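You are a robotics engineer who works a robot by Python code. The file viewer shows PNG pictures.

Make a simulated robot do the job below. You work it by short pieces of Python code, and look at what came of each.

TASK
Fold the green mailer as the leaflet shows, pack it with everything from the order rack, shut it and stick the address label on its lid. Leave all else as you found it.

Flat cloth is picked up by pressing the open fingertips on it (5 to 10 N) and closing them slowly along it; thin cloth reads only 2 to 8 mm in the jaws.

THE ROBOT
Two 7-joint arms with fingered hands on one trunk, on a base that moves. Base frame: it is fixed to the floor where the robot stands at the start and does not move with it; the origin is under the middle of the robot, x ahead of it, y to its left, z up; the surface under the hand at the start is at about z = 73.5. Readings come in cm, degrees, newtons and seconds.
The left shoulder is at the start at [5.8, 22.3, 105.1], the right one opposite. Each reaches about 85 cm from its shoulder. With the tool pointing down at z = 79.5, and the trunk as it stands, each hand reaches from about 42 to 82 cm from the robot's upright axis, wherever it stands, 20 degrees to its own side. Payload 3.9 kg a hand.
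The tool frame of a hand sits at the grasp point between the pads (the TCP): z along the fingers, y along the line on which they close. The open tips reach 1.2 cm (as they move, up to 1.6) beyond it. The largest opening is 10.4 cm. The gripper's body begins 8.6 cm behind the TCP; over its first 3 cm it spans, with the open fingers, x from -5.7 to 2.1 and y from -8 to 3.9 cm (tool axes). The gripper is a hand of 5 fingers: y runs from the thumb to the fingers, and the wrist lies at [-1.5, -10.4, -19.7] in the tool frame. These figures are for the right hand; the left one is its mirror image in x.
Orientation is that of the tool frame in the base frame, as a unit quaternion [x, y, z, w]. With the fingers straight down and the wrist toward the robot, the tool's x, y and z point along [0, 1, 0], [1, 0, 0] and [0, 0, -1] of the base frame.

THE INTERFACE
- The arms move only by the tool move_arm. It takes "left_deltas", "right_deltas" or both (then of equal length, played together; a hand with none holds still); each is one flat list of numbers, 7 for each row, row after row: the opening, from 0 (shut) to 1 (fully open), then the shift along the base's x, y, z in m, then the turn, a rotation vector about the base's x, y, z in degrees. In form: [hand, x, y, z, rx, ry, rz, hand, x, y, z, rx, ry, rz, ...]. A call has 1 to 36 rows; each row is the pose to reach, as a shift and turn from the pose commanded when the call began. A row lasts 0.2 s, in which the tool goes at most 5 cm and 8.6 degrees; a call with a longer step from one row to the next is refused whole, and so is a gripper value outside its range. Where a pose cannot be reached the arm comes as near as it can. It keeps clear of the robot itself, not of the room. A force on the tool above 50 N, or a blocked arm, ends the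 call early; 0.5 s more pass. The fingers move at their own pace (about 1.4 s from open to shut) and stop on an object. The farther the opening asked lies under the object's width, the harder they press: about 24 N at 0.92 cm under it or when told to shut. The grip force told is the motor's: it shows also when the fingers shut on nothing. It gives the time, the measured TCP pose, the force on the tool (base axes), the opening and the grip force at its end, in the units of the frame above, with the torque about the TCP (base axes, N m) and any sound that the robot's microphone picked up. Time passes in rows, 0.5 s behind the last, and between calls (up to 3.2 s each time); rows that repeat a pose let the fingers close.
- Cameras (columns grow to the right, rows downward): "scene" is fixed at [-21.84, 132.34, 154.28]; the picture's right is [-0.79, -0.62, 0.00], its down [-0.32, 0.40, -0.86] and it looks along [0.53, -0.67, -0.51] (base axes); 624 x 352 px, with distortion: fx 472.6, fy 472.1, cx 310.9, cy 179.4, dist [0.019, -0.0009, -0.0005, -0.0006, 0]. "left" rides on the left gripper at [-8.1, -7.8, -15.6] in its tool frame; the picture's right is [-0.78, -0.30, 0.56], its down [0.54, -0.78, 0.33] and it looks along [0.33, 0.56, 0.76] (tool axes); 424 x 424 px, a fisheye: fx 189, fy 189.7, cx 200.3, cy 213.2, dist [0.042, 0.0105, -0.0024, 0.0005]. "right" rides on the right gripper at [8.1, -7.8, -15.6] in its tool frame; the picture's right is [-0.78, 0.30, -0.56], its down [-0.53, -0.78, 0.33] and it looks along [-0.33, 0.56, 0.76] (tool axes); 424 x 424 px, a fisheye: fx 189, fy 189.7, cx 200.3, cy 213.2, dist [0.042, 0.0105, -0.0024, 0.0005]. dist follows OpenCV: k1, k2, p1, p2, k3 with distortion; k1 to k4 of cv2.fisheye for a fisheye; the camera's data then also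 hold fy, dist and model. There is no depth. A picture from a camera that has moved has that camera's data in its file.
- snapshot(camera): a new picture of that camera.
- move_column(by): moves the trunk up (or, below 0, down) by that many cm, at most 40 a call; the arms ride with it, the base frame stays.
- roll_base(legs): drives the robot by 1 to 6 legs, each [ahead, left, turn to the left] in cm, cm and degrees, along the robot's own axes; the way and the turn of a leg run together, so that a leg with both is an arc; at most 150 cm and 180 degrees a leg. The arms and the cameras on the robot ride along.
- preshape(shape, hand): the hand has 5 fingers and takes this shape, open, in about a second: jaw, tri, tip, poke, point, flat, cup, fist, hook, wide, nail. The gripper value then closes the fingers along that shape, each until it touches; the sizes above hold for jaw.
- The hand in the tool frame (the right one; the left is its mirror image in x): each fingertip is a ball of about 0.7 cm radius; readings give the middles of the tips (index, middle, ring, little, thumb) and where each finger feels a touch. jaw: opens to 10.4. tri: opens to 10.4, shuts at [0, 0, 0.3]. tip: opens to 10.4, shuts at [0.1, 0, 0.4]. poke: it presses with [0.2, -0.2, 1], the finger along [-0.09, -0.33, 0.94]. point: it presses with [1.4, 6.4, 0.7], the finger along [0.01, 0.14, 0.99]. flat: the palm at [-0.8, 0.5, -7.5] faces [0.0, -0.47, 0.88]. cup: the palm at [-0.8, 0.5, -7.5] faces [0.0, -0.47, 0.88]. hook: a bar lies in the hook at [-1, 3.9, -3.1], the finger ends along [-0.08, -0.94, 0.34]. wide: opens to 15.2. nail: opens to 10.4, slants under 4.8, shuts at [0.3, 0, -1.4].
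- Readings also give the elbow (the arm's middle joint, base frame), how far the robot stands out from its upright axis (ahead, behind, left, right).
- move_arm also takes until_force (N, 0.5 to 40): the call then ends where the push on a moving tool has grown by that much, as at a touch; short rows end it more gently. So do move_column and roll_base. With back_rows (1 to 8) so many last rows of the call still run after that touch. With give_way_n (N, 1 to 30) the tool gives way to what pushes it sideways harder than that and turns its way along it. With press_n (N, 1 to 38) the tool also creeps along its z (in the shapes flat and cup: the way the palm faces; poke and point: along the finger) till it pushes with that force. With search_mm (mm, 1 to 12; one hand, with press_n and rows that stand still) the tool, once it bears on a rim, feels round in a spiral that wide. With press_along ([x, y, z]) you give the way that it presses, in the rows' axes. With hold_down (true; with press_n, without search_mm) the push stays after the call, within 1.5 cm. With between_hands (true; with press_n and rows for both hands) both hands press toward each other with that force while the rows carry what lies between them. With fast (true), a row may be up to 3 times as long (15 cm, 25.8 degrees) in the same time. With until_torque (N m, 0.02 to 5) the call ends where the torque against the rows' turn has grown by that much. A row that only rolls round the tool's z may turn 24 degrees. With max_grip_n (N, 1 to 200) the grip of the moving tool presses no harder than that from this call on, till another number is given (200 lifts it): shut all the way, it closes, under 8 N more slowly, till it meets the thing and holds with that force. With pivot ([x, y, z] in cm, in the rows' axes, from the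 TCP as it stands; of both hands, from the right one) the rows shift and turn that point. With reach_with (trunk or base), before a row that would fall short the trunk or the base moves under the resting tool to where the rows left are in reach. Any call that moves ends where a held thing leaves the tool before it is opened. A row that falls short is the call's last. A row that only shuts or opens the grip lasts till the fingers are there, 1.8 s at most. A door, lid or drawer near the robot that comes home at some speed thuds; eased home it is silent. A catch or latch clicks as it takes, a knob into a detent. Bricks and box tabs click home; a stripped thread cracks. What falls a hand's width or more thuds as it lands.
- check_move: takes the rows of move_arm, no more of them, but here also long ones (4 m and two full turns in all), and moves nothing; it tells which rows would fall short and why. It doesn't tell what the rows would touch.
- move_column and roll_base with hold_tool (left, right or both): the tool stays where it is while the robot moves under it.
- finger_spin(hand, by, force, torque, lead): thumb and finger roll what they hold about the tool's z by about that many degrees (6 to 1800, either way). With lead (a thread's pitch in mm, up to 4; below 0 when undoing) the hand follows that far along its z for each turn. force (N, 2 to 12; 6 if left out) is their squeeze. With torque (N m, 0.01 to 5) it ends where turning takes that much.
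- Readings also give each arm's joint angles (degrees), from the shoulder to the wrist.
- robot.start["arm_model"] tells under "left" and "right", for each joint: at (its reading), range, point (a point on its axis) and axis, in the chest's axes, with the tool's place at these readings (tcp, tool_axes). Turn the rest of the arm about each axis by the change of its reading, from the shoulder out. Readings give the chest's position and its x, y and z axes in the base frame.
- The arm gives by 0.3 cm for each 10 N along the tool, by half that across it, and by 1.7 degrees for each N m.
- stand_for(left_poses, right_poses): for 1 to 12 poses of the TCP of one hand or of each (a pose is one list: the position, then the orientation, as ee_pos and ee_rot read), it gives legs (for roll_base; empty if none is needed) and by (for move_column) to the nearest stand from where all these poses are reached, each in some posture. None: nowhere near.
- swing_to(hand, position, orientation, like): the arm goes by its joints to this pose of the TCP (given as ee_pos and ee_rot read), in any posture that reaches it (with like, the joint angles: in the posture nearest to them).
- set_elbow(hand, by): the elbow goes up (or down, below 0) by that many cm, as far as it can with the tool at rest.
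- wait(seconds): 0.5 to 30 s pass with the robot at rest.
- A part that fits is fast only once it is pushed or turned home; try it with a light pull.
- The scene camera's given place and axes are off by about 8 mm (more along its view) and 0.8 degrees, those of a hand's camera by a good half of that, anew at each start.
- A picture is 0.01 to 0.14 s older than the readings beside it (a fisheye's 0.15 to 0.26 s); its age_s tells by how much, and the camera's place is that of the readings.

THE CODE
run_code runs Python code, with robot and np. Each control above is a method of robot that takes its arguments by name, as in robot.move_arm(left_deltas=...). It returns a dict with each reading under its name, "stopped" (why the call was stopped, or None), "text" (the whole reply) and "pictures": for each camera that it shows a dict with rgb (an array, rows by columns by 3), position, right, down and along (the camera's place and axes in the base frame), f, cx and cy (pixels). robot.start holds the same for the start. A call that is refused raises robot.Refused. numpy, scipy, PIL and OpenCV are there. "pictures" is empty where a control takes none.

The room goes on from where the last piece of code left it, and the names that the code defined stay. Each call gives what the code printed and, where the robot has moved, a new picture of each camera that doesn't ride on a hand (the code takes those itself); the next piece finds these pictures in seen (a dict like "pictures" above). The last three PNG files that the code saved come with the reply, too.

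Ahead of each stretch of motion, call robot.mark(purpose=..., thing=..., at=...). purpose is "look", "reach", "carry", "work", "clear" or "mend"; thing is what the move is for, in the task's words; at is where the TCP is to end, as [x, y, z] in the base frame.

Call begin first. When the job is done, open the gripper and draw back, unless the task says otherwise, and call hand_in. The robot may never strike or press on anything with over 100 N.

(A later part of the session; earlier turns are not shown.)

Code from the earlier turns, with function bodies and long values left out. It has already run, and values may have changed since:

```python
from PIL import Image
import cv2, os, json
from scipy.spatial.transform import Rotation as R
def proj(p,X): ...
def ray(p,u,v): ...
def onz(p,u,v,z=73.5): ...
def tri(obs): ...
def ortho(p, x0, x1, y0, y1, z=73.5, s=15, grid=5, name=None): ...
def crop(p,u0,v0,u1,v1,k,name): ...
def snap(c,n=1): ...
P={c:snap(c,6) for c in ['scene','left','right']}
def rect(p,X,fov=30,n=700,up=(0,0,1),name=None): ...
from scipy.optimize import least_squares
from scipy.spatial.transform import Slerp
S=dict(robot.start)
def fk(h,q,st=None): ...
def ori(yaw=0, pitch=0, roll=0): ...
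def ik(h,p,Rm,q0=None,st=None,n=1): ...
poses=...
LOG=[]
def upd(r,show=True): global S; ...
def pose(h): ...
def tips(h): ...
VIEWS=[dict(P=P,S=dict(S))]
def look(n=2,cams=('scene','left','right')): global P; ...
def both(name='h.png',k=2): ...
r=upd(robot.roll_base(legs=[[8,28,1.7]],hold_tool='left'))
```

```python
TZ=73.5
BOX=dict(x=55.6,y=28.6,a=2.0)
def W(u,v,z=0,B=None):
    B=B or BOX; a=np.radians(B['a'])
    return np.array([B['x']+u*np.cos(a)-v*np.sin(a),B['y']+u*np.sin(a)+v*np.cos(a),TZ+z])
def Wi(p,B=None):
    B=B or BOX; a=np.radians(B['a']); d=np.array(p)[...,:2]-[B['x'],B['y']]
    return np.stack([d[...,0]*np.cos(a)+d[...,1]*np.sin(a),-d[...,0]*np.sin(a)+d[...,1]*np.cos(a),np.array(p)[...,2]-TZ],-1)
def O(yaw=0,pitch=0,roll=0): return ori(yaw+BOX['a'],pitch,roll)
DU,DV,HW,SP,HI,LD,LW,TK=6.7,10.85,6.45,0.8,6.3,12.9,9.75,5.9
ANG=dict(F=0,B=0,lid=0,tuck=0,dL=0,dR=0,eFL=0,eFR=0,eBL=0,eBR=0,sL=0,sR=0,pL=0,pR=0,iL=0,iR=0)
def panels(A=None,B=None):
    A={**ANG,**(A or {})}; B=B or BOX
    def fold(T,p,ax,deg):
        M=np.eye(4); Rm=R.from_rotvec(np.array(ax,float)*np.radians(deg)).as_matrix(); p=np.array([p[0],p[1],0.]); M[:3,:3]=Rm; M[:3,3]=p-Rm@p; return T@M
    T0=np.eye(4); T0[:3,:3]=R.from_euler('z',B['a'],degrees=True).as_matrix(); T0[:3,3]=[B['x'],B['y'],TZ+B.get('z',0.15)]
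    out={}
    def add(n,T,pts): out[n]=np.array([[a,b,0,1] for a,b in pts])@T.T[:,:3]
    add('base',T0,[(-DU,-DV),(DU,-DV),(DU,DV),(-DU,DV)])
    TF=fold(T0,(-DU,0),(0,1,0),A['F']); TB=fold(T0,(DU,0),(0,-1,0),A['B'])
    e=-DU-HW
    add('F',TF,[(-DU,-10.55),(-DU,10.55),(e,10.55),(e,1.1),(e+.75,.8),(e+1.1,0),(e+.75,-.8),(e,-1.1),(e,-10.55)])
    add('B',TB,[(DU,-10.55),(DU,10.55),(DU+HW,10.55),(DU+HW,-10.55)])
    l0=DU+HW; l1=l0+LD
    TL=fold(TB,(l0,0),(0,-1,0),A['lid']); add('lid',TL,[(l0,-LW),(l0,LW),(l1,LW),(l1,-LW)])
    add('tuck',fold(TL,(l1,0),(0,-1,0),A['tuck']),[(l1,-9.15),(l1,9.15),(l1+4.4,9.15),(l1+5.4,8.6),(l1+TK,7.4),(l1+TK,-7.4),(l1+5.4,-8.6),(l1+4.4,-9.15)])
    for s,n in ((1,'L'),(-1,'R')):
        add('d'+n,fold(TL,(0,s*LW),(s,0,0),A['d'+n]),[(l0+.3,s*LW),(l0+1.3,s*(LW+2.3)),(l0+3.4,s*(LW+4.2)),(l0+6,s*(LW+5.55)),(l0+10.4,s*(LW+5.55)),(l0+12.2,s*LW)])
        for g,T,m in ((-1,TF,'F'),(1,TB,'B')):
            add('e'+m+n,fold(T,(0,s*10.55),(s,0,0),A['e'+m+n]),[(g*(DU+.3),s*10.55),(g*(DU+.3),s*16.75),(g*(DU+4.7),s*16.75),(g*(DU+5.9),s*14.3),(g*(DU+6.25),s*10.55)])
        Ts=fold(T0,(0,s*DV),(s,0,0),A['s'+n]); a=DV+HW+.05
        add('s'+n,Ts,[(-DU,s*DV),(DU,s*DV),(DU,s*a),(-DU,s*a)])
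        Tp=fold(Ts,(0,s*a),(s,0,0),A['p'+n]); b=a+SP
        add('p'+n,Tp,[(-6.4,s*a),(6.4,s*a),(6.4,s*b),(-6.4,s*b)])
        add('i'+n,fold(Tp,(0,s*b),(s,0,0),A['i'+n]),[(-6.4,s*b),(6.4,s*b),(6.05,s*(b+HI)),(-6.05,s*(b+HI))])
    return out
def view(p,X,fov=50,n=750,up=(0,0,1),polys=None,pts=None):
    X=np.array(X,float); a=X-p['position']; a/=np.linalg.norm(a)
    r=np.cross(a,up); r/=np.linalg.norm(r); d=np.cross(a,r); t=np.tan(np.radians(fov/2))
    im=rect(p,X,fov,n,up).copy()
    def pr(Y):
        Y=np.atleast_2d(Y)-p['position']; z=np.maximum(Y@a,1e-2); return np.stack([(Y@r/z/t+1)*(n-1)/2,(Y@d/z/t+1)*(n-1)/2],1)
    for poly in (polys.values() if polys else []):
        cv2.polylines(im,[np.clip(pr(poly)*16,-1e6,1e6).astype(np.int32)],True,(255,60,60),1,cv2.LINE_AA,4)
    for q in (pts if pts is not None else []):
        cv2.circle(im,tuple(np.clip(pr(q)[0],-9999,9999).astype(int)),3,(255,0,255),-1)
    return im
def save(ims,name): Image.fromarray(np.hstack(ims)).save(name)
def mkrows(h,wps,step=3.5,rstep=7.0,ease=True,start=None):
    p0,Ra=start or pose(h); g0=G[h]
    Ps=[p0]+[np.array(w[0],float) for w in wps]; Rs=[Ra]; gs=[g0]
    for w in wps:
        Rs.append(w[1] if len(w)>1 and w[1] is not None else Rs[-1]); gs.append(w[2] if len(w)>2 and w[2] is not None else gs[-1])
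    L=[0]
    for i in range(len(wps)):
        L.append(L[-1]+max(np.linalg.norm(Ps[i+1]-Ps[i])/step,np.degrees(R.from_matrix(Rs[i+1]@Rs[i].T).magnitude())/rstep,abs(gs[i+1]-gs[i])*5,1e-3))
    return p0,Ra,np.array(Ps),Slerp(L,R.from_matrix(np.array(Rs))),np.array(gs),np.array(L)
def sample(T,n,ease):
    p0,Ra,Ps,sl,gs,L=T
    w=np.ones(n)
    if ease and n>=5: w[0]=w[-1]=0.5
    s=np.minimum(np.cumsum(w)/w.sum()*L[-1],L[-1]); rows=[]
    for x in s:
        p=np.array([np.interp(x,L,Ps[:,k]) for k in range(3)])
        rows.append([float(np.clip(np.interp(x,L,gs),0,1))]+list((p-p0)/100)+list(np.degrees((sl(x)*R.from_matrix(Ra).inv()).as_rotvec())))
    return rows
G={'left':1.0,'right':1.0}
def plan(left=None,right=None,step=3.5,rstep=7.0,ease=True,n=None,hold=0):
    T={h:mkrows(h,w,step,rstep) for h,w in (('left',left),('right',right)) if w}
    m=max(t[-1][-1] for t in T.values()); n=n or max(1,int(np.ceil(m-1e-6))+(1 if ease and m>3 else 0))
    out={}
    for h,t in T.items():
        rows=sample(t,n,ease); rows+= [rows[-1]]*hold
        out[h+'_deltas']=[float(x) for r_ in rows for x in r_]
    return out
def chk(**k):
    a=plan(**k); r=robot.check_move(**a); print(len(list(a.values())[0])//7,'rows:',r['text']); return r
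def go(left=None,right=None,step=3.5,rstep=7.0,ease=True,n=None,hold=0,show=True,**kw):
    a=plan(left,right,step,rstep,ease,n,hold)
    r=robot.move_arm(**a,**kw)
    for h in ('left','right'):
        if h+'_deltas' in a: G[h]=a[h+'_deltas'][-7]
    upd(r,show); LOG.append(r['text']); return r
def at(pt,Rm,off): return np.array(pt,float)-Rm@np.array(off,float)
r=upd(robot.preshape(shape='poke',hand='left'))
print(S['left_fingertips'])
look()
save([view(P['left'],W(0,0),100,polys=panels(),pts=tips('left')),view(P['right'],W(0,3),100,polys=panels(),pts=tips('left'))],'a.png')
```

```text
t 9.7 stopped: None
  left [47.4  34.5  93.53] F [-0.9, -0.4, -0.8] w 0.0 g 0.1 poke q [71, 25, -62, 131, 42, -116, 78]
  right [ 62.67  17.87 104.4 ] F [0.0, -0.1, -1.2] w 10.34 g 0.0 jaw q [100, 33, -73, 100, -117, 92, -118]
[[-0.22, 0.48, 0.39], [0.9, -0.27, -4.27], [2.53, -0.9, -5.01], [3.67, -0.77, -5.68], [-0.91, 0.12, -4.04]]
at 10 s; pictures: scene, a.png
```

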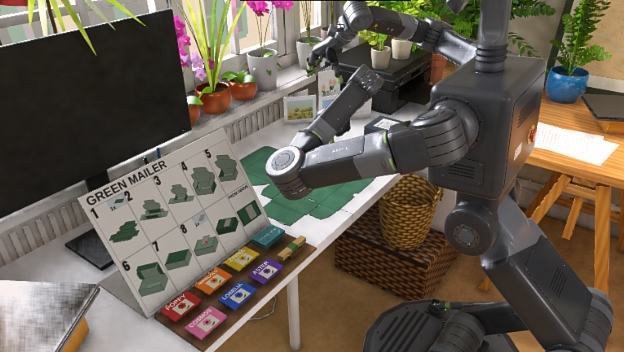

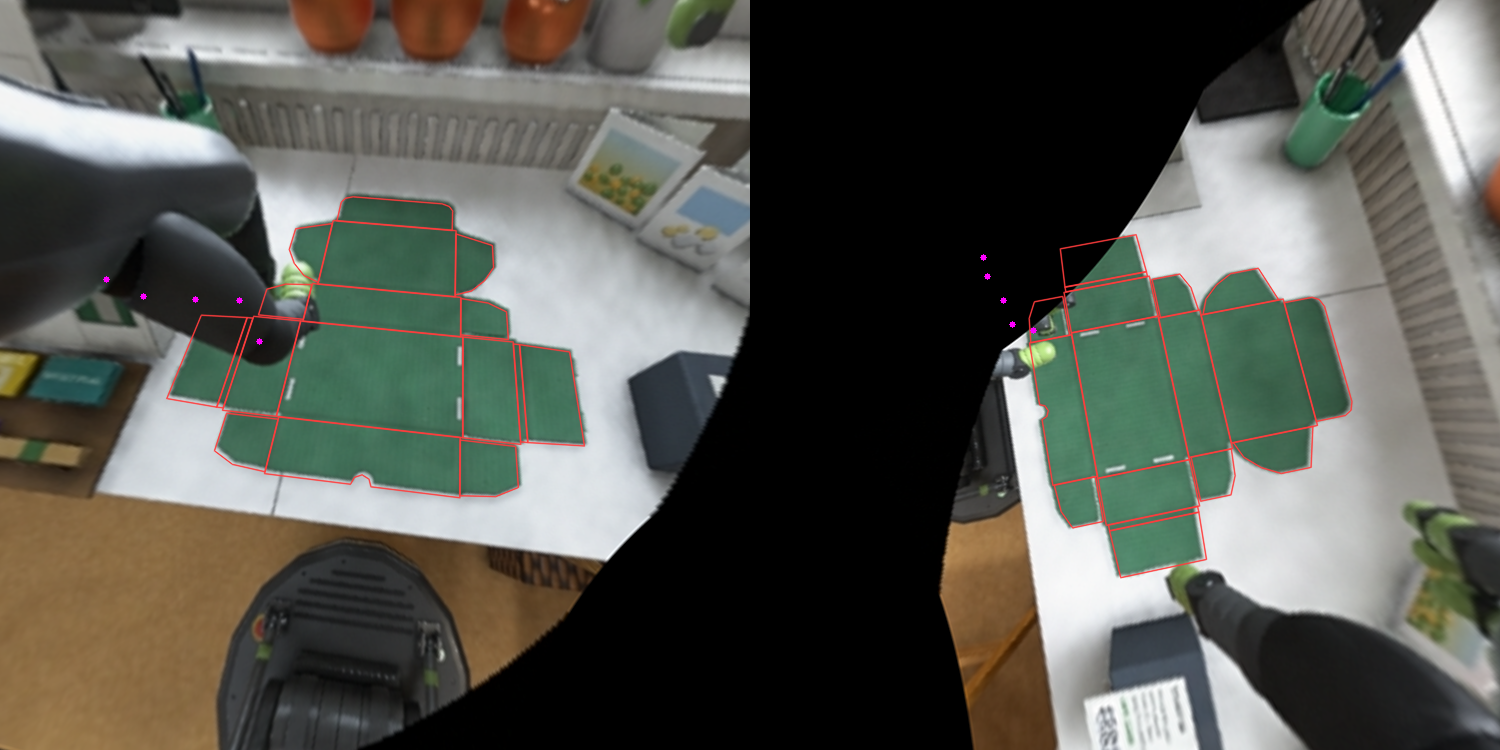

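```python
r=upd(robot.preshape(shape='nail',hand='right')); print(S['right_fingertips'])
G['left']=0.0
PK={'left':[-0.22,0.48,0.39],'right':[0.22,0.48,0.39]}
RL=O(-60,10); pl=at(W(2,6,2.4),RL,PK['left'])
RR=O(8,30); pr=at(W(-15,-6,3.5),RR,[0,-2.7,0])
chk(left=[(pl,RL)],right=[([53,13,91],O(4,15),0.7),(pr,RR,0.38)])
```

```text
t 10.6 stopped: None
  left [47.42 34.5  93.53] F [0.0, -0.2, 0.2] w 0.0 g 0.0 poke q [71, 25, -62, 131, 42, -116, 78]
  right [ 62.67  17.87 104.4 ] F [0.0, 0.8, -0.3] w 9.78 g 0.0 nail q [100, 33, -73, 100, -117, 92, -118]
[[0.0, 5.75, 0.17], [-0.95, -0.38, -4.18], [-2.46, -0.77, -4.99], [-3.65, -0.89, -5.52], [-0.03, -5.85, 0.29]]
12 rows: right hand would fall short: row 8, 9, 10, 11, 12 (row 8: joint 3, 5 at its end (1 is at the shoulder); short by 1.1 cm and 1.0 degrees; another posture of the arm reaches the last pose; with reach_with the robot looks for a place from which the rows are in reach)
left fingertips at the last pose, as now bent (base frame): [[57.0, 35.1, 76.0], [57.2, 36.8, 80.8], [58.3, 38.0, 81.6], [59.2, 38.8, 82.1], [56.0, 35.8, 80.2]]
right fingertips at the last pose, as now bent (base frame): [[48.1, 23.5, 81.2], [40.7, 21.3, 82.2], [40.3, 19.6, 82.5], [40.1, 18.4, 83.2], [38.1, 21.7, 75.3]]
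at 11 s; pictures: scene
```

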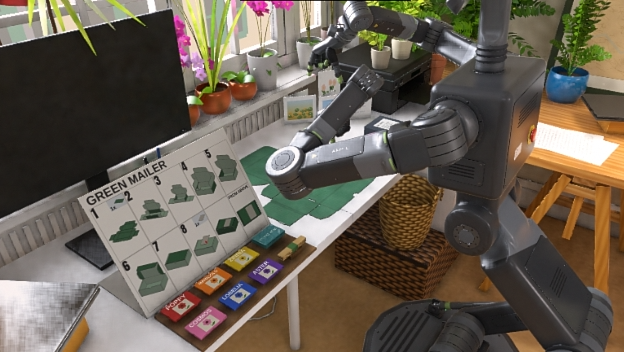

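```python
pa=pr+[-2,-2,8]
qa,e=ik('right',pa,RR,[40,30,-30,115,50,-70,30]); print(qa,e,pa)
q0=np.array(S['right_joint angles'])
for t in np.linspace(0,1,9):
    p,Rm,J=fk('right',q0+(qa-q0)*t); print(p,Rm[:,2],'cam',p+Rm@[8.1,-7.8,-15.6],'elbow',J[3])
chk(left=[(pl,RL)])
```

```text
[  53.     32.57  -99.6   141.    -27.19 -104.6    85.75] 4.4058864953245145 [41.12 20.49 86.35]
[ 62.59  17.87 104.6 ] [ 0.  0. -1.] cam [ 54.52  25.7  120.2 ] elbow [ 40.53 -10.18 114.53]
[ 57.38  30.11 100.87] [-0.2   0.55 -0.81] cam [ 53.46  28.02 119.59] elbow [ 40.71 -10.1  111.53]
[ 50.45  38.58 102.21] [-0.37  0.89 -0.27] cam [ 53.94  27.12 117.25] elbow [ 40.58 -10.03 108.52]
[ 46.34  42.06 106.27] [-0.22  0.91  0.35] cam [ 54.53  25.22 110.65] elbow [ 40.12  -9.97 105.54]
[ 46.6   41.42 108.82] [0.26 0.7  0.67] cam [ 51.73  24.59 101.07] elbow [ 39.35  -9.93 102.61]
[ 49.19  38.35 106.83] [0.77 0.43 0.48] cam [44.39 25.83 93.04] elbow [38.27 -9.91 99.79]
[ 50.68  34.07 100.27] [ 0.98  0.22 -0.04] cam [35.59 27.97 90.02] elbow [36.89 -9.9  97.09]
[48.76 28.93 91.5 ] [ 0.83  0.11 -0.55] cam [29.54 29.45 91.08] elbow [35.23 -9.91 94.55]
[43.19 22.72 83.58] [ 0.52  0.05 -0.85] cam [27.38 28.92 92.59] elbow [33.31 -9.93 92.2 ]
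10 rows: every row is in reach
left fingertips at the last pose, as now bent (base frame): [[57.0, 35.1, 76.0], [57.2, 36.8, 80.8], [58.3, 38.0, 81.6], [59.2, 38.8, 82.1], [56.0, 35.8, 80.2]]
at 13 s; pictures: scene
```

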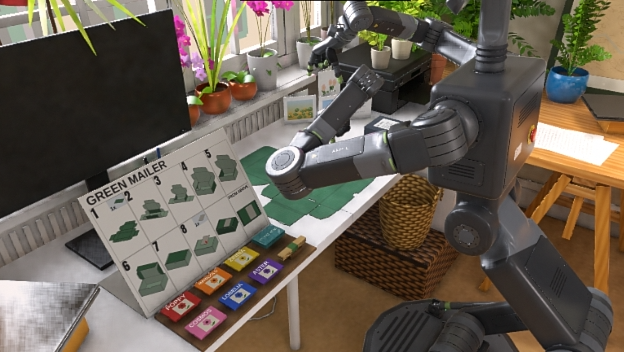

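```python
robot.mark(purpose='reach',thing='base of the green mailer',at=list(pl-[0,0,1.5]))
go(left=[(pl,RL)])
for pa in ([46,16,83],[44,18,82],pr):
    qa,e=ik('right',np.array(pa,float),RR,[30,30,-50,115,30,-70,50]); print(qa,e,fk('right',qa)[2][3])
look()
save([view(P['left'],W(-3,0),100,polys=panels(),pts=tips('left')),view(P['right'],tips('left')[0],40,pts=tips('left'))],'a.png')
```

```text
t 15.7 stopped: None
  left [57.18 35.12 76.16] F [0.1, -0.2, -0.1] w 0.0 g 0.0 poke q [62, 41, -77, 98, 69, -38, -7]
  right [ 62.77  18.17 104.33] F [0.1, 0.2, -0.4] w 9.78 g 0.1 nail q [100, 33, -73, 100, -117, 92, -118]
  extra {"left joints allow a turn about the tool's z of": [160.0, -120.0]}
[ 28.01  49.41 -67.73 141.   -24.62 -75.8   73.97] 1.1083642565802119 [ 22.02 -17.94  90.92]
[ 25.86  44.82 -71.71 141.   -30.78 -79.83  73.26] 1.0453179165950655 [ 21.71 -16.02  88.79]
[ 10.2   31.89 -62.46 135.04 -39.23 -73.93  62.64] 0.0013280721538773833 [ 15.71 -10.26  83.  ]
at 17 s; pictures: scene, a.png
```

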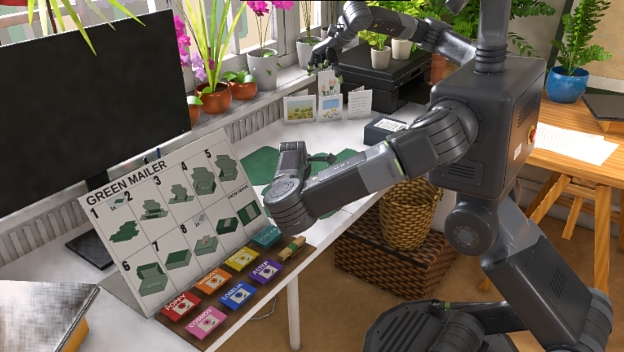

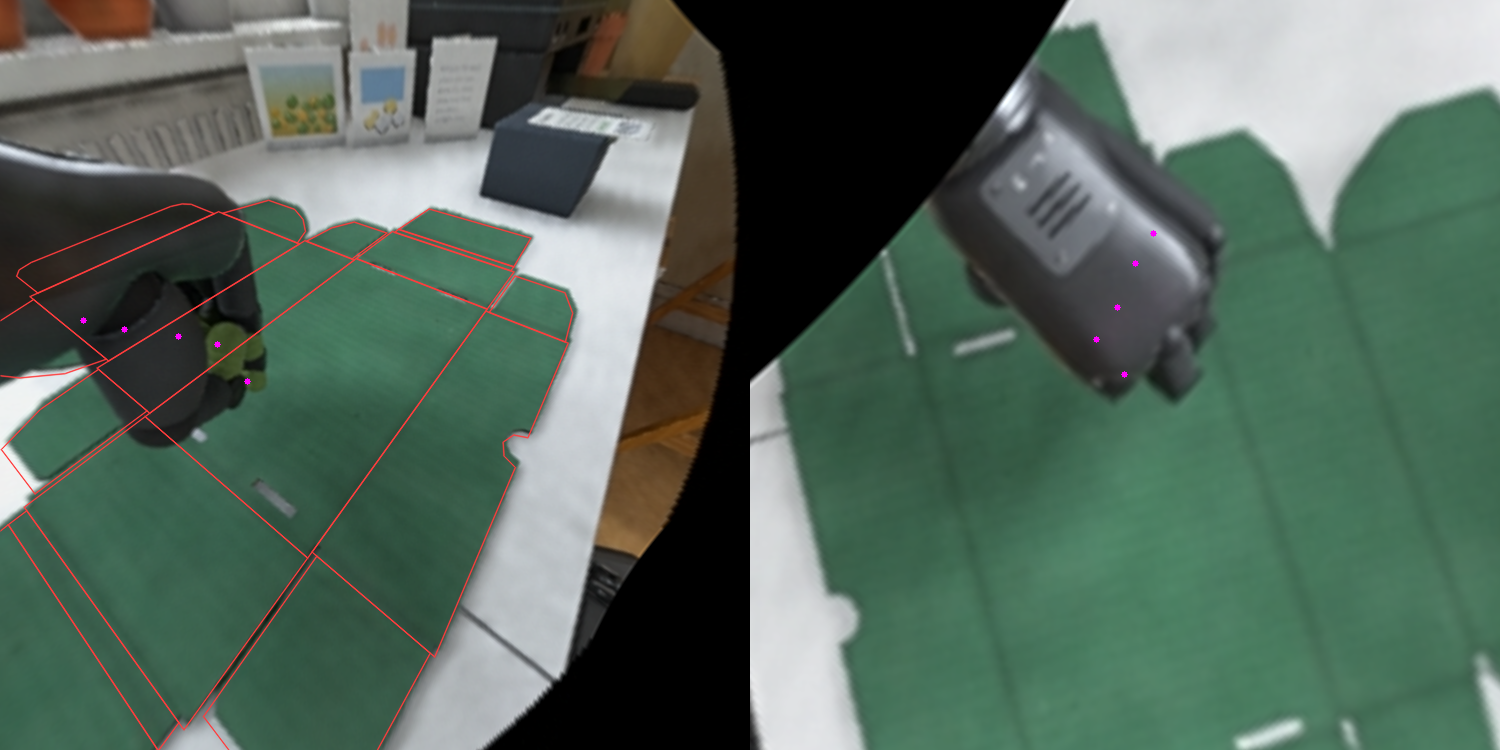

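```python
robot.mark(purpose='work',thing='hold the base of the green mailer down',at=list(pl-[0,0,1.5]))
go(left=[(pl-[0,0,2.4],RL)],step=0.5,ease=False,until_force=3)
print(tips('left')[0])
def hold(h,n=8,along=(0,0,-1),rows=4):
    r=robot.move_arm(**{h+'_deltas':[G[h],0,0,0,0,0,0]*rows},press_n=n,press_along=list(along),hold_down=True); upd(r); LOG.append(r['text']); return r
r=hold('left'); print(r['text'][-900:]); print(tips('left')[0])
```

```text
t 19.1 stopped: stopped in row 5 (left hand): the force on the tool changed by as much as was asked; the commanded pose now lies on the row's line, as far along as the tool got
  left [57.19 35.24 74.88] F [-0.6, -0.1, 1.6] w 0.0 g 0.1 poke q [61, 40, -77, 96, 69, -36, -8]
  right [ 62.79  18.17 104.29] F [-0.5, 0.0, 0.8] w 9.78 g 0.1 nail q [100, 33, -73, 100, -117, 92, -118]
  extra {'left_touch': [[-0.43, 0.28, 1.09], None, None, None, None], "left joints allow a turn about the tool's z of": [160.0, -120.0], 'stopped in row 5 (left hand)': "the force on the tool changed by as much as was asked; the commanded pose now lies on the row's line, as far along as the tool got"}
[57.13 34.97 74.51]
t 20.6 stopped: None
  left [57.21 35.25 74.87] F [0.5, -0.6, 7.4] w 0.0 g 0.1 poke q [60, 40, -77, 96, 70, -36, -9]
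  right [ 62.75  18.16 104.33] F [0.0, 0.4, -0.4] w 9.78 g 0.0 nail q [100, 33, -73, 100, -117, 92, -118]
  extra {'left_mean force': [-0.18, -0.41, 5.79], 'left_still pressing with': 8, 'left_touch': [[-0.5, 0.37, 1.1], None, None, None, None], 'right_mean force': [0.27, -0.21, -0.1], "left joints allow a turn about the tool's z of": [160.0, -130.0]}
-, -, -, -]
left_joint angles: [60.5, 40.3, -76.9, 96.1, 69.6, -35.8, -8.9]
left_elbow: [31.3, 70.43, 97.12]
right_ee_pos: [62.75, 18.16, 104.33]
right_ee_rot: [0.696, 0.718, 0.0, 0.0]
right_wrist_force: [0.0, 0.4, -0.4]
right_mean force: [0.27, -0.21, -0.1]
right_ft_torque: [0.0, 0.02, 0.0]
right_width: 9.78
right_grasp_force: 0.0
right_shape: nail
right_fingertips: [[0.0, 5.75, 0.17], [-0.8, -0.28, -4.68], [-2.58, -0.75, -5.54], [-3.61, -0.89, -6.07], [-0.03, -6.04, 0.17]]
right_joint angles: [99.7, 33.4, -73.2, 99.7, -116.6, 92.2, -118.3]
right_elbow: [40.49, -10.08, 114.39]
left joints allow a turn about the tool's z of: [160.0, -130.0]
trunk travel left (down, up): [-23.5, 15.6]
robot x, y, heading: [7.61, 27.52, 2.0]
stands out: [61.7, 40.0, 49.3, 45.9]
chest position: [7.04, 27.67, 111.91]
chest axes: [[0.9955, 0.0314, -0.0899], [-0.0316, 0.9995, -0.0001], [0.0898, 0.0029, 0.996]]
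[57.15 34.97 74.5 ]
at 21 s; pictures: scene
```

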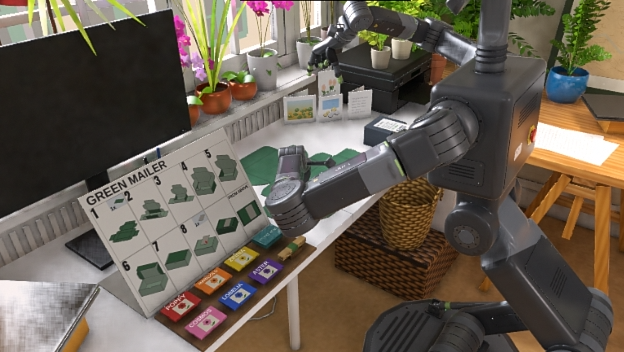

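```python
pa=np.array([50.,16,83]); RR=O(8,35)
qa,e=ik('right',pa,RR,[30,30,-50,115,30,-70,50]); print(qa,e)
robot.mark(purpose='reach',thing='front wall of the green mailer',at=list(pr))
try:
    r=upd(robot.swing_to(hand='right',position=list(pa),orientation=list(R.from_matrix(RR).as_quat()),like=list(qa)))
except robot.Refused as e: print('refused',e)
look(); both()
```

```text
[ 10.86  40.2  -44.3  136.49 -24.79 -62.55  58.95] 0.0011850700488132088
t 25.0 stopped: None
  left [57.33 35.17 74.68] F [1.0, -1.2, 7.5] w 0.0 g 0.0 poke q [60, 40, -77, 96, 70, -36, -9]
  right [50.01 15.91 83.04] F [-0.5, -0.3, 0.7] w 9.78 g 0.1 nail q [13, 42, -48, 137, -25, -64, 62]
  extra {'left_still pressing with': 8, 'left_touch': [[-0.69, -0.7, 0.76], None, None, None, None]}
at 26 s; pictures: scene, h.png
```

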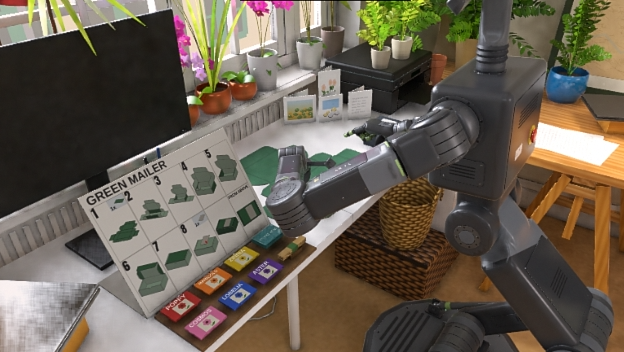

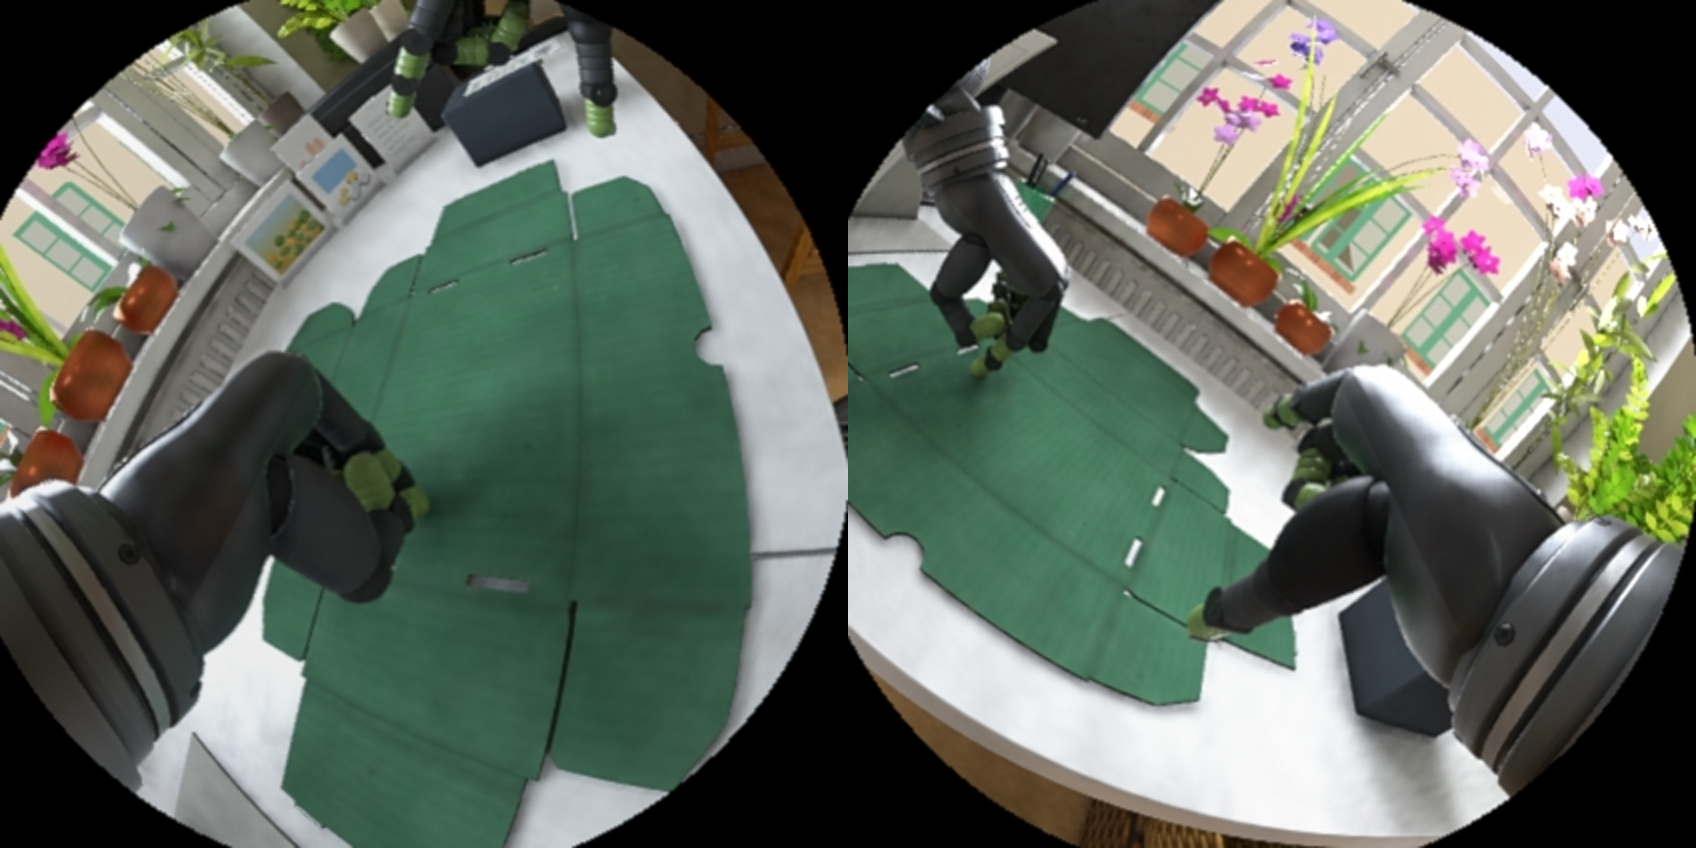

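```python
look(5)
print(S['left_fingertips'],tips('left')[0])
save([view(P['right'],W(-11,-6),50,polys=None),view(P['left'],pose('right')[0],50,pts=tips('right'))],'a.png')
save([view(P['right'],tips('left')[0]+[0,0,3],35,pts=tips('left')),view(P['left'],tips('left')[0],35,pts=tips('left'))],'b.png')
save([view(P['right'],W(-3,0),100,polys=panels()),view(P['left'],W(-3,0),100,polys=panels())],'c.png')
print(len(VIEWS))
```

```text
[[-0.39, -0.71, -0.11], [0.83, -0.34, -4.65], [2.47, -0.74, -5.51], [3.7, -0.82, -6.1], [-0.61, -0.26, -4.08]] [56.62 35.57 74.66]
7
at 31 s; pictures: a.png, b.png, c.png
```

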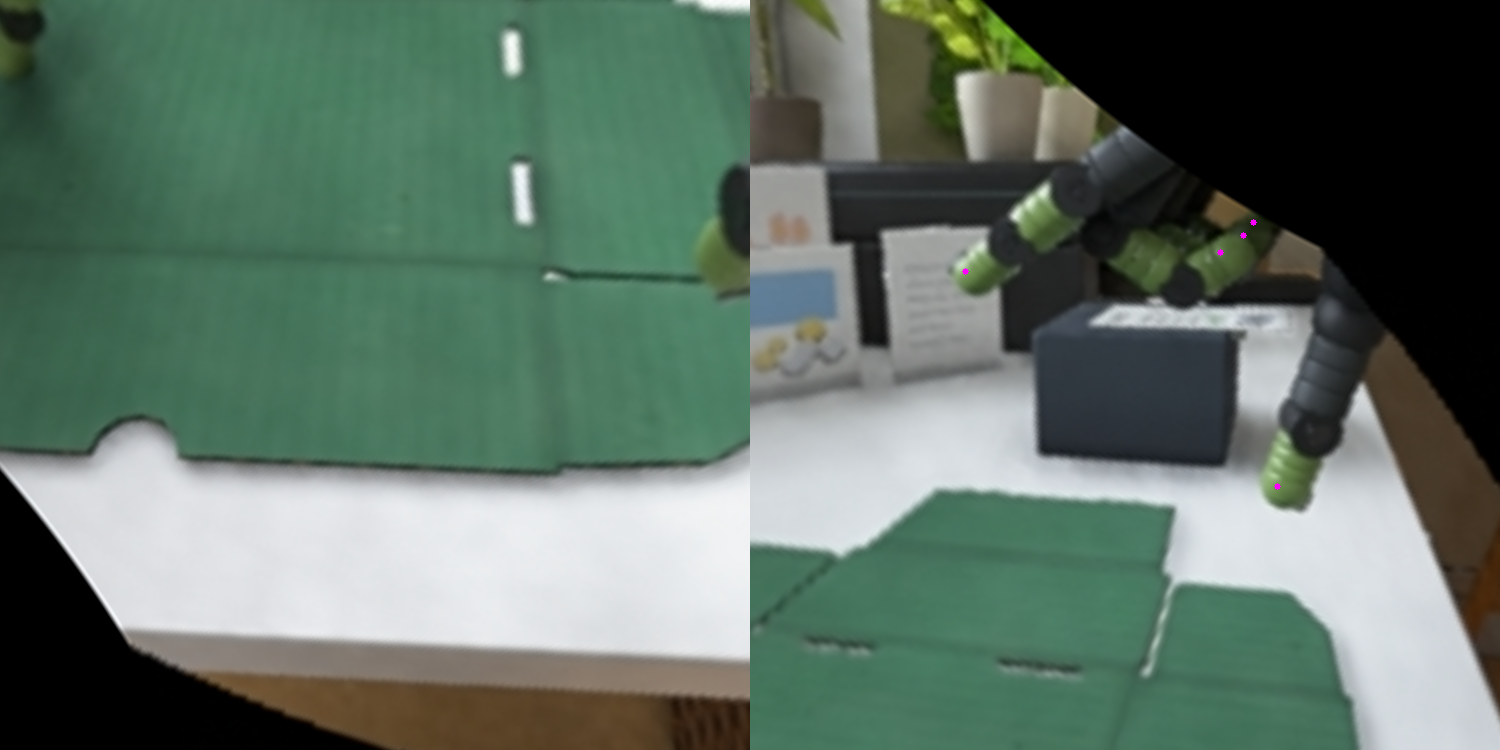

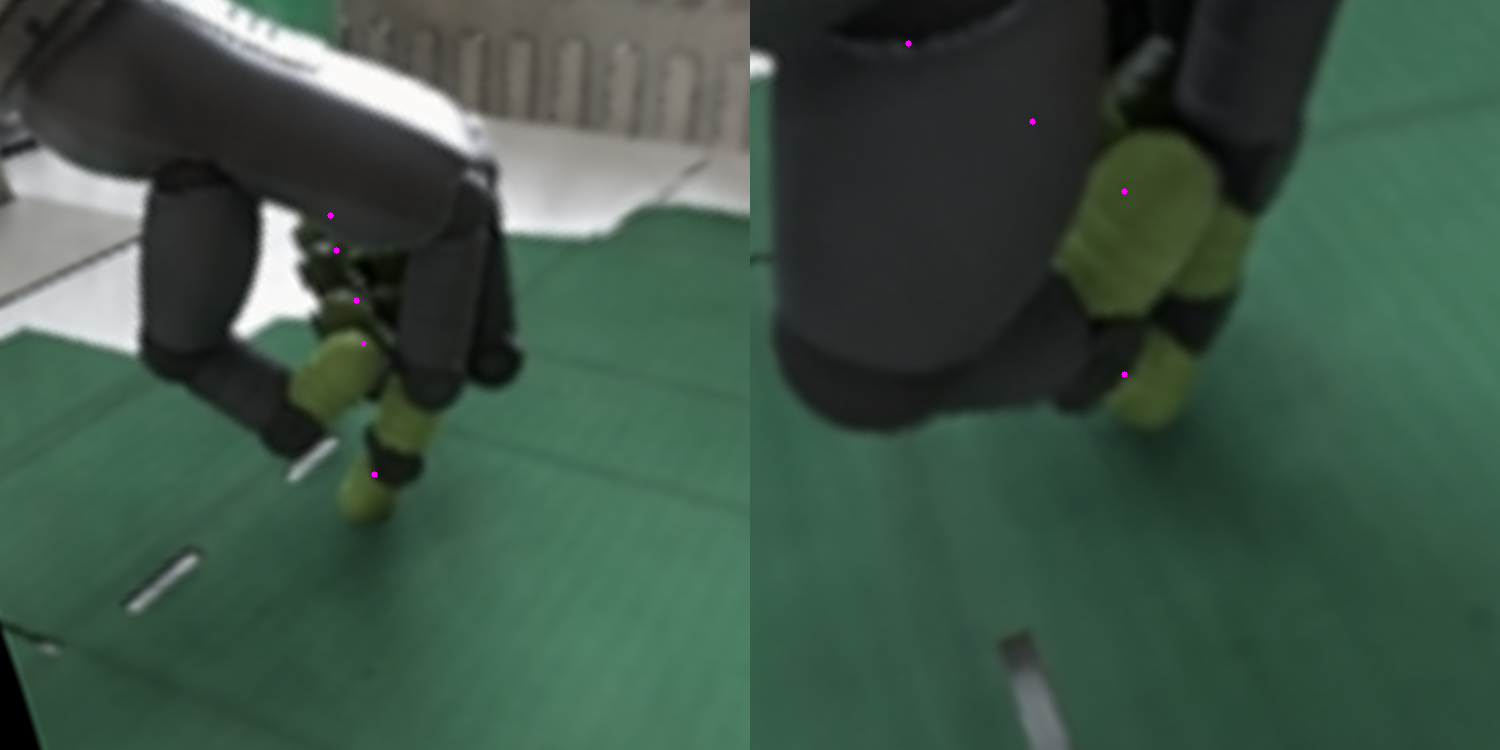

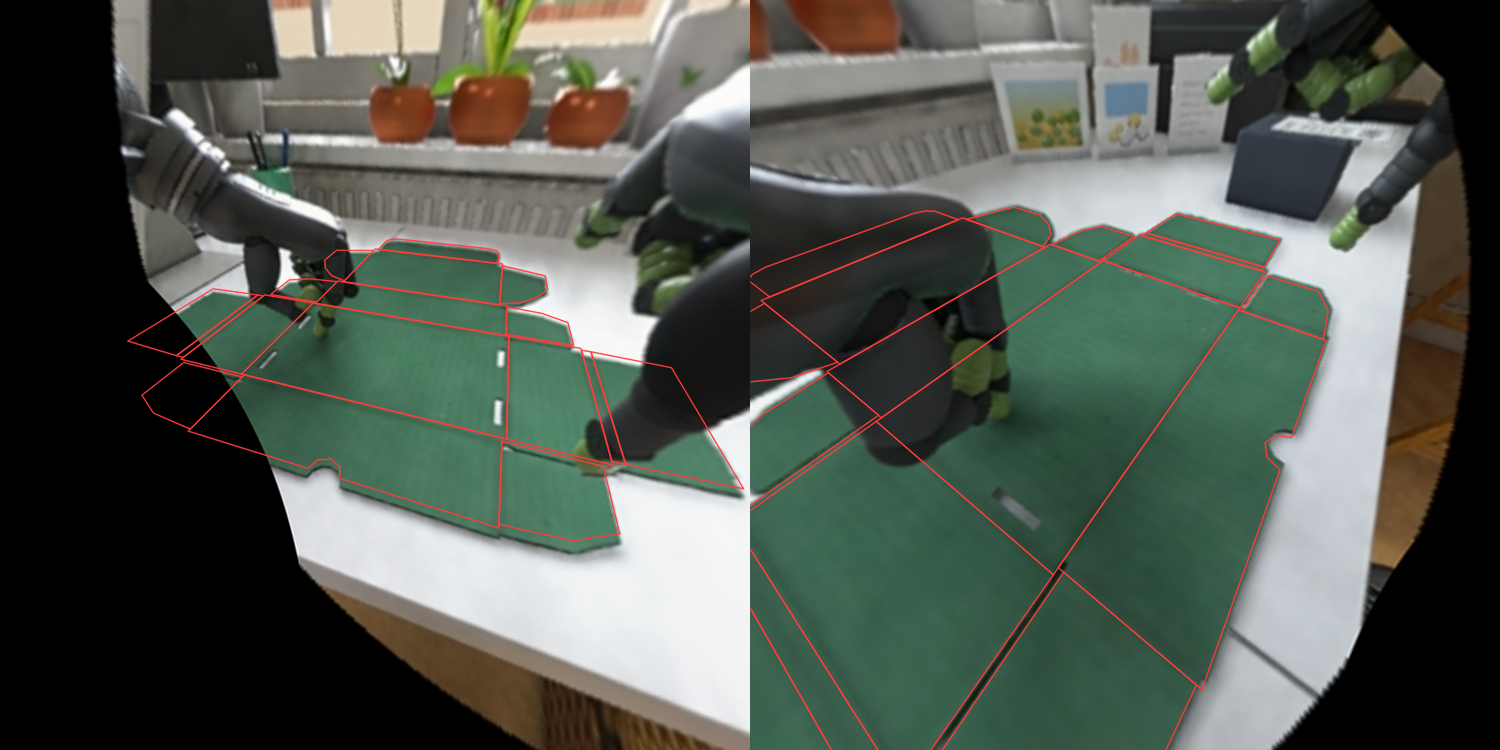

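```python
from scipy.ndimage import map_coordinates
CAL={c:np.zeros(6) for c in ('scene','left','right')}
def cor(p,c,x=None):
    x=CAL[c] if x is None else x
    A=np.array([p.get('raw',p)[k] for k in ('right','down','along')]).T
    U,_,Vt=np.linalg.svd(A); A=U@Vt
    q=dict(p); q['raw']=p.get('raw',{k:p[k] for k in ('right','down','along','position')})
    q['position']=q['raw']['position']+A@x[:3]
    B=A@R.from_rotvec(np.radians(x[3:])).as_matrix(); q['right'],q['down'],q['along']=B.T
    return q
# outer edges of the flat blank: (panel, vertex index i -> i+1)
def outer_edges():
    E=[('F',2),('F',7),('tuck',1),('tuck',4),('tuck',7)]
    for n in 'LR':
        E+=[('d'+n,1),('d'+n,2),('d'+n,3),('d'+n,4),('i'+n,1),('i'+n,2),('i'+n,3)]
        for m in 'FB': E+=[('e'+m+n,1),('e'+m+n,2),('e'+m+n,3)]
    return E
def esamples(pan,E,ts=(.2,.35,.5,.65,.8),off=None):
    X=[];N=[]
    for k,(n,i) in enumerate(E):
        q=pan[n]; a,b=q[i],q[(i+1)%len(q)]; d=(b-a)/np.linalg.norm(b-a); m=(a+b)/2-q.mean(0); m-=d*(m@d); m/=np.linalg.norm(m)
        for t in ts: X.append(a+(b-a)*t+(m*off[k] if off is not None else 0)); N.append(m)
    return np.array(X),np.array(N)
def findedges(p,X,N,rng=5,dirs=None):
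    im=p['rgb'].astype(float); out=[]
    uv=proj(p,X); 
    nz=np.array([0,0,1.]); 
    for k in range(len(X)):
        tdir=dirs[k]; t2=proj(p,X[k]+tdir*0.2)-uv[k]; t2/=np.linalg.norm(t2); n2=np.array([-t2[1],t2[0]])
        if n2@(proj(p,X[k]+N[k]*0.2)-uv[k])<0: n2=-n2
        s=np.arange(-rng-3,rng+3.01,0.25); q=uv[k]+s[:,None]*n2
        if q.min()<2 or q[:,0].max()>im.shape[1]-3 or q[:,1].max()>im.shape[0]-3: continue
        c=np.stack([np.mean([map_coordinates(im[...,j],[q[:,1]+o*t2[1],q[:,0]+o*t2[0]],order=1) for o in (-1,0,1)],0) for j in range(3)],1)
        L=c[:,0]; g=np.gradient(L); j=12+np.argmax(g[12:-12]); ci,co=c[j-11],c[j+11]
        if not(ci[1]>ci[0]*1.25 and co[0]>110 and co[0]>ci[0]+50 and abs(co[0]-co[2])<25 and abs(co[0]-co[1])<15): continue
        mid=(ci[0]+co[0])/2; seg=L[j-8:j+9]; idx=np.where((seg[:-1]<=mid)&(seg[1:]>mid))[0]
        if not len(idx): continue
        i=idx[0]; sj=s[j-8+i]+0.25*(mid-seg[i])/(seg[i+1]-seg[i])
        out.append((k,uv[k]+sj*n2,n2))
    return out
E=outer_edges()
def edirs(pan,E,n=5):
    return np.array([(pan[a][(i+1)%len(pan[a])]-pan[a][i])/np.linalg.norm(pan[a][(i+1)%len(pan[a])]-pan[a][i]) for a,i in E for _ in range(n)])
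USE=[(0,'left'),(0,'right'),(0,'scene'),(2,'right'),(2,'left'),(4,'left'),(4,'right'),(6,'left'),(6,'right')]
AK=['F','sL','sR','B','eFL','eFR','eBL','eBR','dL','dR','tuck','iL','iR']
keys=sorted(set((n.replace('L','').replace('R',''),i) for n,i in E)); kidx=[keys.index((n.replace('L','').replace('R',''),i)) for n,i in E]
def unpack(x):
    cal={c:x[6*i:6*i+6] for i,c in enumerate(('scene','left','right'))}
    B=dict(x=x[18],y=x[19],a=x[20],z=x[21]); A=dict(zip(AK,x[22:22+len(AK)])); off=x[22+len(AK):22+len(AK)+len(keys)][kidx]
    return cal,B,A,off,x[-3:]
x=np.zeros(22+len(AK)+len(keys)+3); x[18:22]=[55.6,28.6,2,0.3]
x[:6]=0
# fingertip observations (world point, view, camera, pixel)
def unview(p,X,fov,n,px,py):
    X=np.array(X,float); a=X-p['position']; a/=np.linalg.norm(a); r=np.cross(a,(0,0,1)); r/=np.linalg.norm(r); d=np.cross(a,r); t=np.tan(np.radians(fov/2))
    return proj(p,p['position']+10*(a+r*t*(2*px/(n-1)-1)+d*t*(2*py/(n-1)-1)))
FT=[(tips('right')[0],P['left'],'left',unview(P['left'],pose('right')[0],50,750,972-750,275)),
    (tips('right')[4],P['left'],'left',unview(P['left'],pose('right')[0],50,750,1286-750,487)),
    (tips('left')[0],P['right'],'right',unview(P['right'],tips('left')[0]+[0,0,3],35,750,365,500)),
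    (tips('left')[0],P['left'],'left',unview(P['left'],tips('left')[0],35,750,1147-750,397))]
# rough start for the scene camera
cs=[(W(-DU,DV),(225+755/8,105+790/8)),(W(DU,DV),(225+487/8,105+680/8)),(W(DU,-DV),(225+795/8,105+457/8)),(W(-DU,-DV),(225+1057/8,105+548/8))]
x[:6]=least_squares(lambda y:np.r_[np.concatenate([proj(cor(VIEWS[0]['P']['scene'],'scene',y),a)-(np.array(b)-0.44) for a,b in cs]),y[:3]/0.8,y[3:]/0.6],np.zeros(6)).x
for it,rng in enumerate((7,4,2.5)):
    cal,B,A,off,dB=unpack(x); obs=[]
    def panv(vi,A,B,dB): return panels(A,dict(B,x=B['x']+dB[0],y=B['y']+dB[1],a=B['a']+dB[2]) if vi>=5 else B)
    for vi,c in USE:
        pan=panv(vi,A,B,dB); X,N=esamples(pan,E,off=off); o=findedges(cor(VIEWS[vi]['P'][c],c,cal[c]),X,N,rng,edirs(pan,E))
        obs.append((vi,c,np.array([a[0] for a in o]),np.array([a[1] for a in o]),np.array([a[2] for a in o])))
    def res(x):
        cal,B,A,off,dB=unpack(x); out=[]
        Xs={f:esamples(panv(5 if f else 0,A,B,dB),E,off=off)[0] for f in (False,True)}
        for vi,c,k,uv,n2 in obs:
            if len(k): out.append(((proj(cor(VIEWS[vi]['P'][c],c,cal[c]),Xs[vi>=5][k])-uv)*n2).sum(1)/0.5)
        for Xw,p,c,uv in FT: out.append((proj(cor(p,c,cal[c]),Xw)-uv)/1.0)
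        out+=[x[:3]/0.8,x[3:6]/0.6,x[6:9]/0.35,x[9:12]/0.4,x[12:15]/0.35,x[15:18]/0.4,[(B['z']-0.33)/0.07],x[22:22+len(AK)]/3,off/0.3,dB/0.15]
        return np.concatenate(out)
    rr=least_squares(res,x,loss='soft_l1'); x=rr.x
    print(it,[len(o[2]) for o in obs],np.sqrt(np.mean(rr.fun**2)))
cal,B,A,off,dB=unpack(x); print(cal,B,{k:round(v,1) for k,v in A.items()},dict(zip(keys,x[22+len(AK):].round(2))),dB)
```

```text
0 [118, 84, 113, 128, 117, 118, 128, 113, 95] 1.6398636729467178
1 [122, 82, 111, 128, 122, 121, 128, 115, 96] 1.112108025705673
2 [122, 82, 109, 128, 122, 120, 128, 115, 95] 0.9276504632373519
{'scene': array([ 1.19, -1.15, -0.17, -1.07, -0.45,  0.48]), 'left': array([-0.22,  0.27,  0.07, -0.04,  0.06, -0.27]), 'right': array([ 0.38, -0.7 ,  0.42, -0.29, -0.15, -0.18])} {'x': np.float64(55.724028781564364), 'y': np.float64(28.482019063741088), 'a': np.float64(1.9925524312321963), 'z': np.float64(0.23386629443128826)} {'F': np.float64(-0.3), 'sL': np.float64(0.8), 'sR': np.float64(-0.0), 'B': np.float64(0.2), 'eFL': np.float64(1.6), 'eFR': np.float64(0.8), 'eBL': np.float64(0.8), 'eBR': np.float64(0.8), 'dL': np.float64(-1.9), 'dR': np.float64(-0.5), 'tuck': np.float64(-0.9), 'iL': np.float64(-0.3), 'iR': np.float64(0.9)} {('F', 2): np.float64(0.01), ('F', 7): np.float64(0.02), ('d', 1): np.float64(0.03), ('d', 2): np.float64(0.05), ('d', 3): np.float64(-0.01), ('d', 4): np.float64(0.05), ('eB', 1): np.float64(-0.04), ('eB', 2): np.float64(0.02), ('eB', 3): np.float64(0.08), ('eF', 1): np.float64(0.04), ('eF', 2): np.float64(0.06), ('eF', 3): np.float64(0.07), ('i', 1): np.float64(0.04), ('i', 2): np.float64(-0.06), ('i', 3): np.float64(0.01), ('tuck', 1): np.float64(0.04), ('tuck', 4): np.float64(0.06), ('tuck', 7): np.float64(0.04)} [-0.03  0.01  0.08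]
at 31 s; pictures: none, as the robot has not moved
```

```python
CAL.update({k:v.copy() for k,v in cal.items()})
BOX.update(x=55.7,y=28.49,a=2.05,z=0.25)
def look(n=1,cams=('scene','left','right')):
    global P
    P={c:cor(snap(c,n),c) for c in cams}; VIEWS.append(dict(P=P,S=dict(S),BOX=dict(BOX))); return P
RR=O(4,35); pr=at(W(-14.6,-6,2.3),RR,[0,-2.6,-0.5])
chk(right=[(pr,RR,0.4)])
go(right=[(pr,RR,0.4)],step=2.5,hold=1)
print(S['right_fingertips'],Wi(tips('right')),S['left_fingertips'][0])
look(3)
save([view(P['left'],tips('right')[4]+[1,0,1],40,pts=tips('right')),view(P['right'],tips('right')[4]+[1,0,0],40,pts=tips('right'),polys=panels())],'a.png')
```

```text
5 rows: every row is in reach
right fingertips at the last pose, as now bent (base frame): [[48.6, 22.8, 80.0], [40.9, 21.2, 80.5], [40.3, 19.4, 80.9], [39.9, 18.2, 81.3], [39.0, 21.8, 73.2]]
t 34.6 stopped: None
  left [57.29 35.21 74.69] F [1.0, -1.0, 8.1] w 0.0 g 0.0 poke q [60, 40, -77, 96, 70, -36, -9]
  right [43.69 22.34 76.76] F [0.1, -0.3, 0.4] w 4.2 g 0.0 nail q [3, 28, -59, 130, -52, -67, 67]
  extra {'left_still pressing with': 8, 'left_touch': [[-0.67, -0.6, 0.78], None, None, None, None], "right joints allow a turn about the tool's z of": [40.0, -320.0]}
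[[0.08, 2.78, -1.48], [-0.85, -0.34, -4.81], [-2.45, -0.75, -5.59], [-3.64, -0.84, -6.2], [0.19, -2.82, -1.47]] [[-10.81  -5.54   6.07]
 [-15.2   -6.78   6.99]
 [-15.87  -8.43   7.39]
 [-16.21  -9.65   7.84]
 [-15.38  -5.75   2.84]] [-0.39, -0.73, -0.08]
at 35 s; pictures: scene, a.png
```

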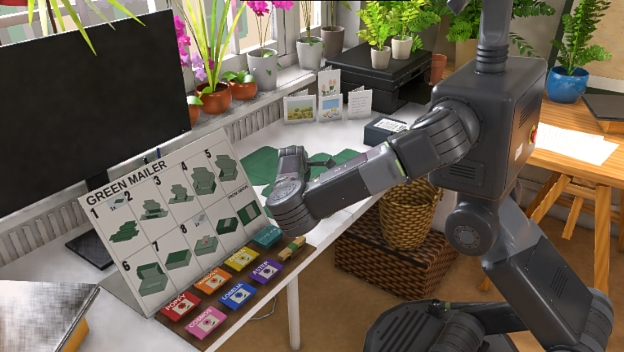

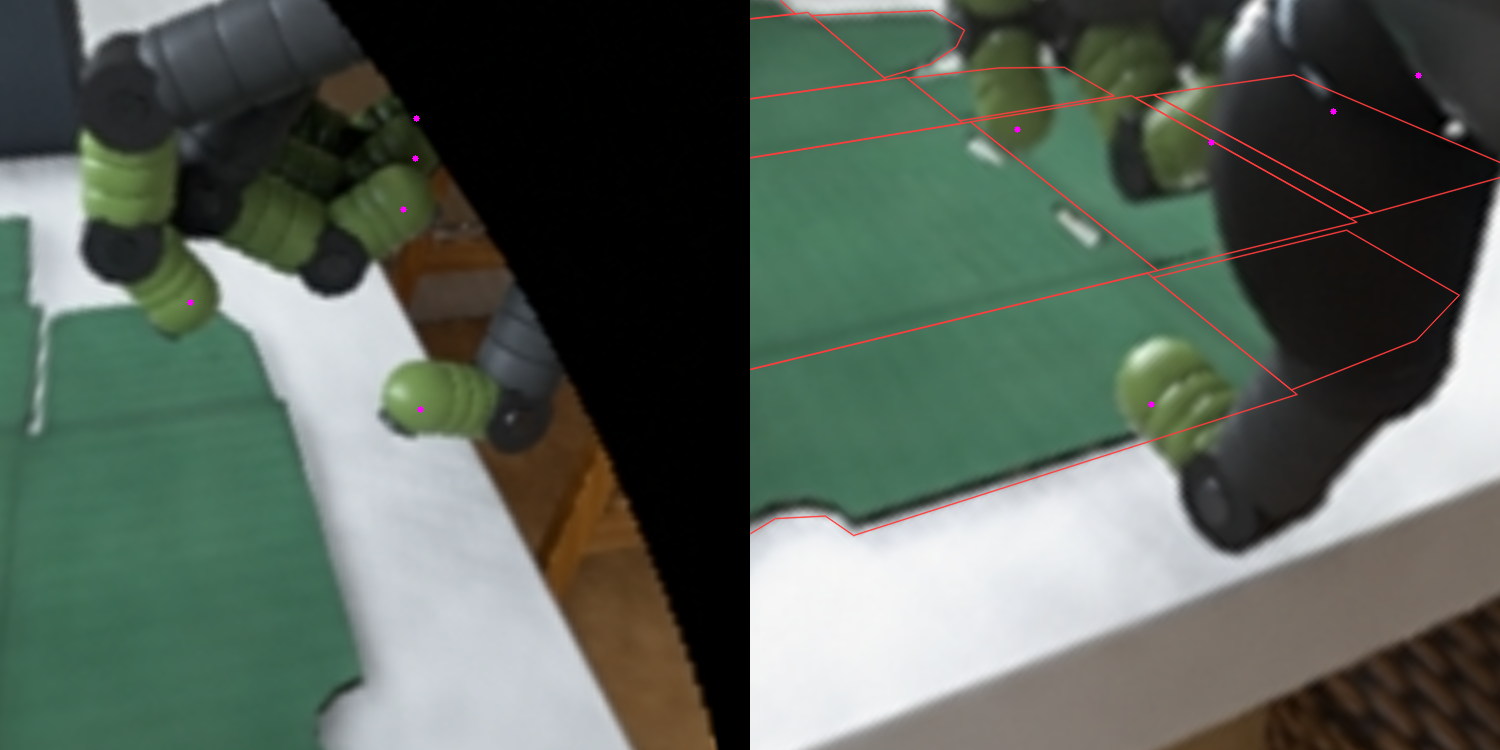

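```python
Xc=tips('right')[4]
def tv(l,r_): return tri([(P['left'],*unview(P['left'],Xc+[1,0,1],40,750,*l)),(P['right'],*unview(P['right'],Xc+[1,0,0],40,750,*r_))])
a=tv((420,397),(410,385)); b=tv((520,415),(490,478)); print(a,b,Xc)
d=a[0]-b[0]; print(d,np.linalg.norm(d),pose('right')[1].T@d)
save([view(P['left'],Xc,14,pts=[Xc]),view(P['left'],tips('right')[0],14,pts=[tips('right')[0]])],'a.png')
print(Xc-P['left']['position'])
```

```text
(array([40.54, 22.06, 76.62]), [0.04166753377609945, 0.0416675337761057]) (array([38.33, 21.97, 76.02]), [0.23589777568653517, 0.23589777568654235]) [40.54 22.19 76.34]
[2.21 0.09 0.6 ] 2.2889446540301273 [-0.15  2.15  0.78]
[ -4.41 -17.57 -12.31]
at 35 s; pictures: a.png
```

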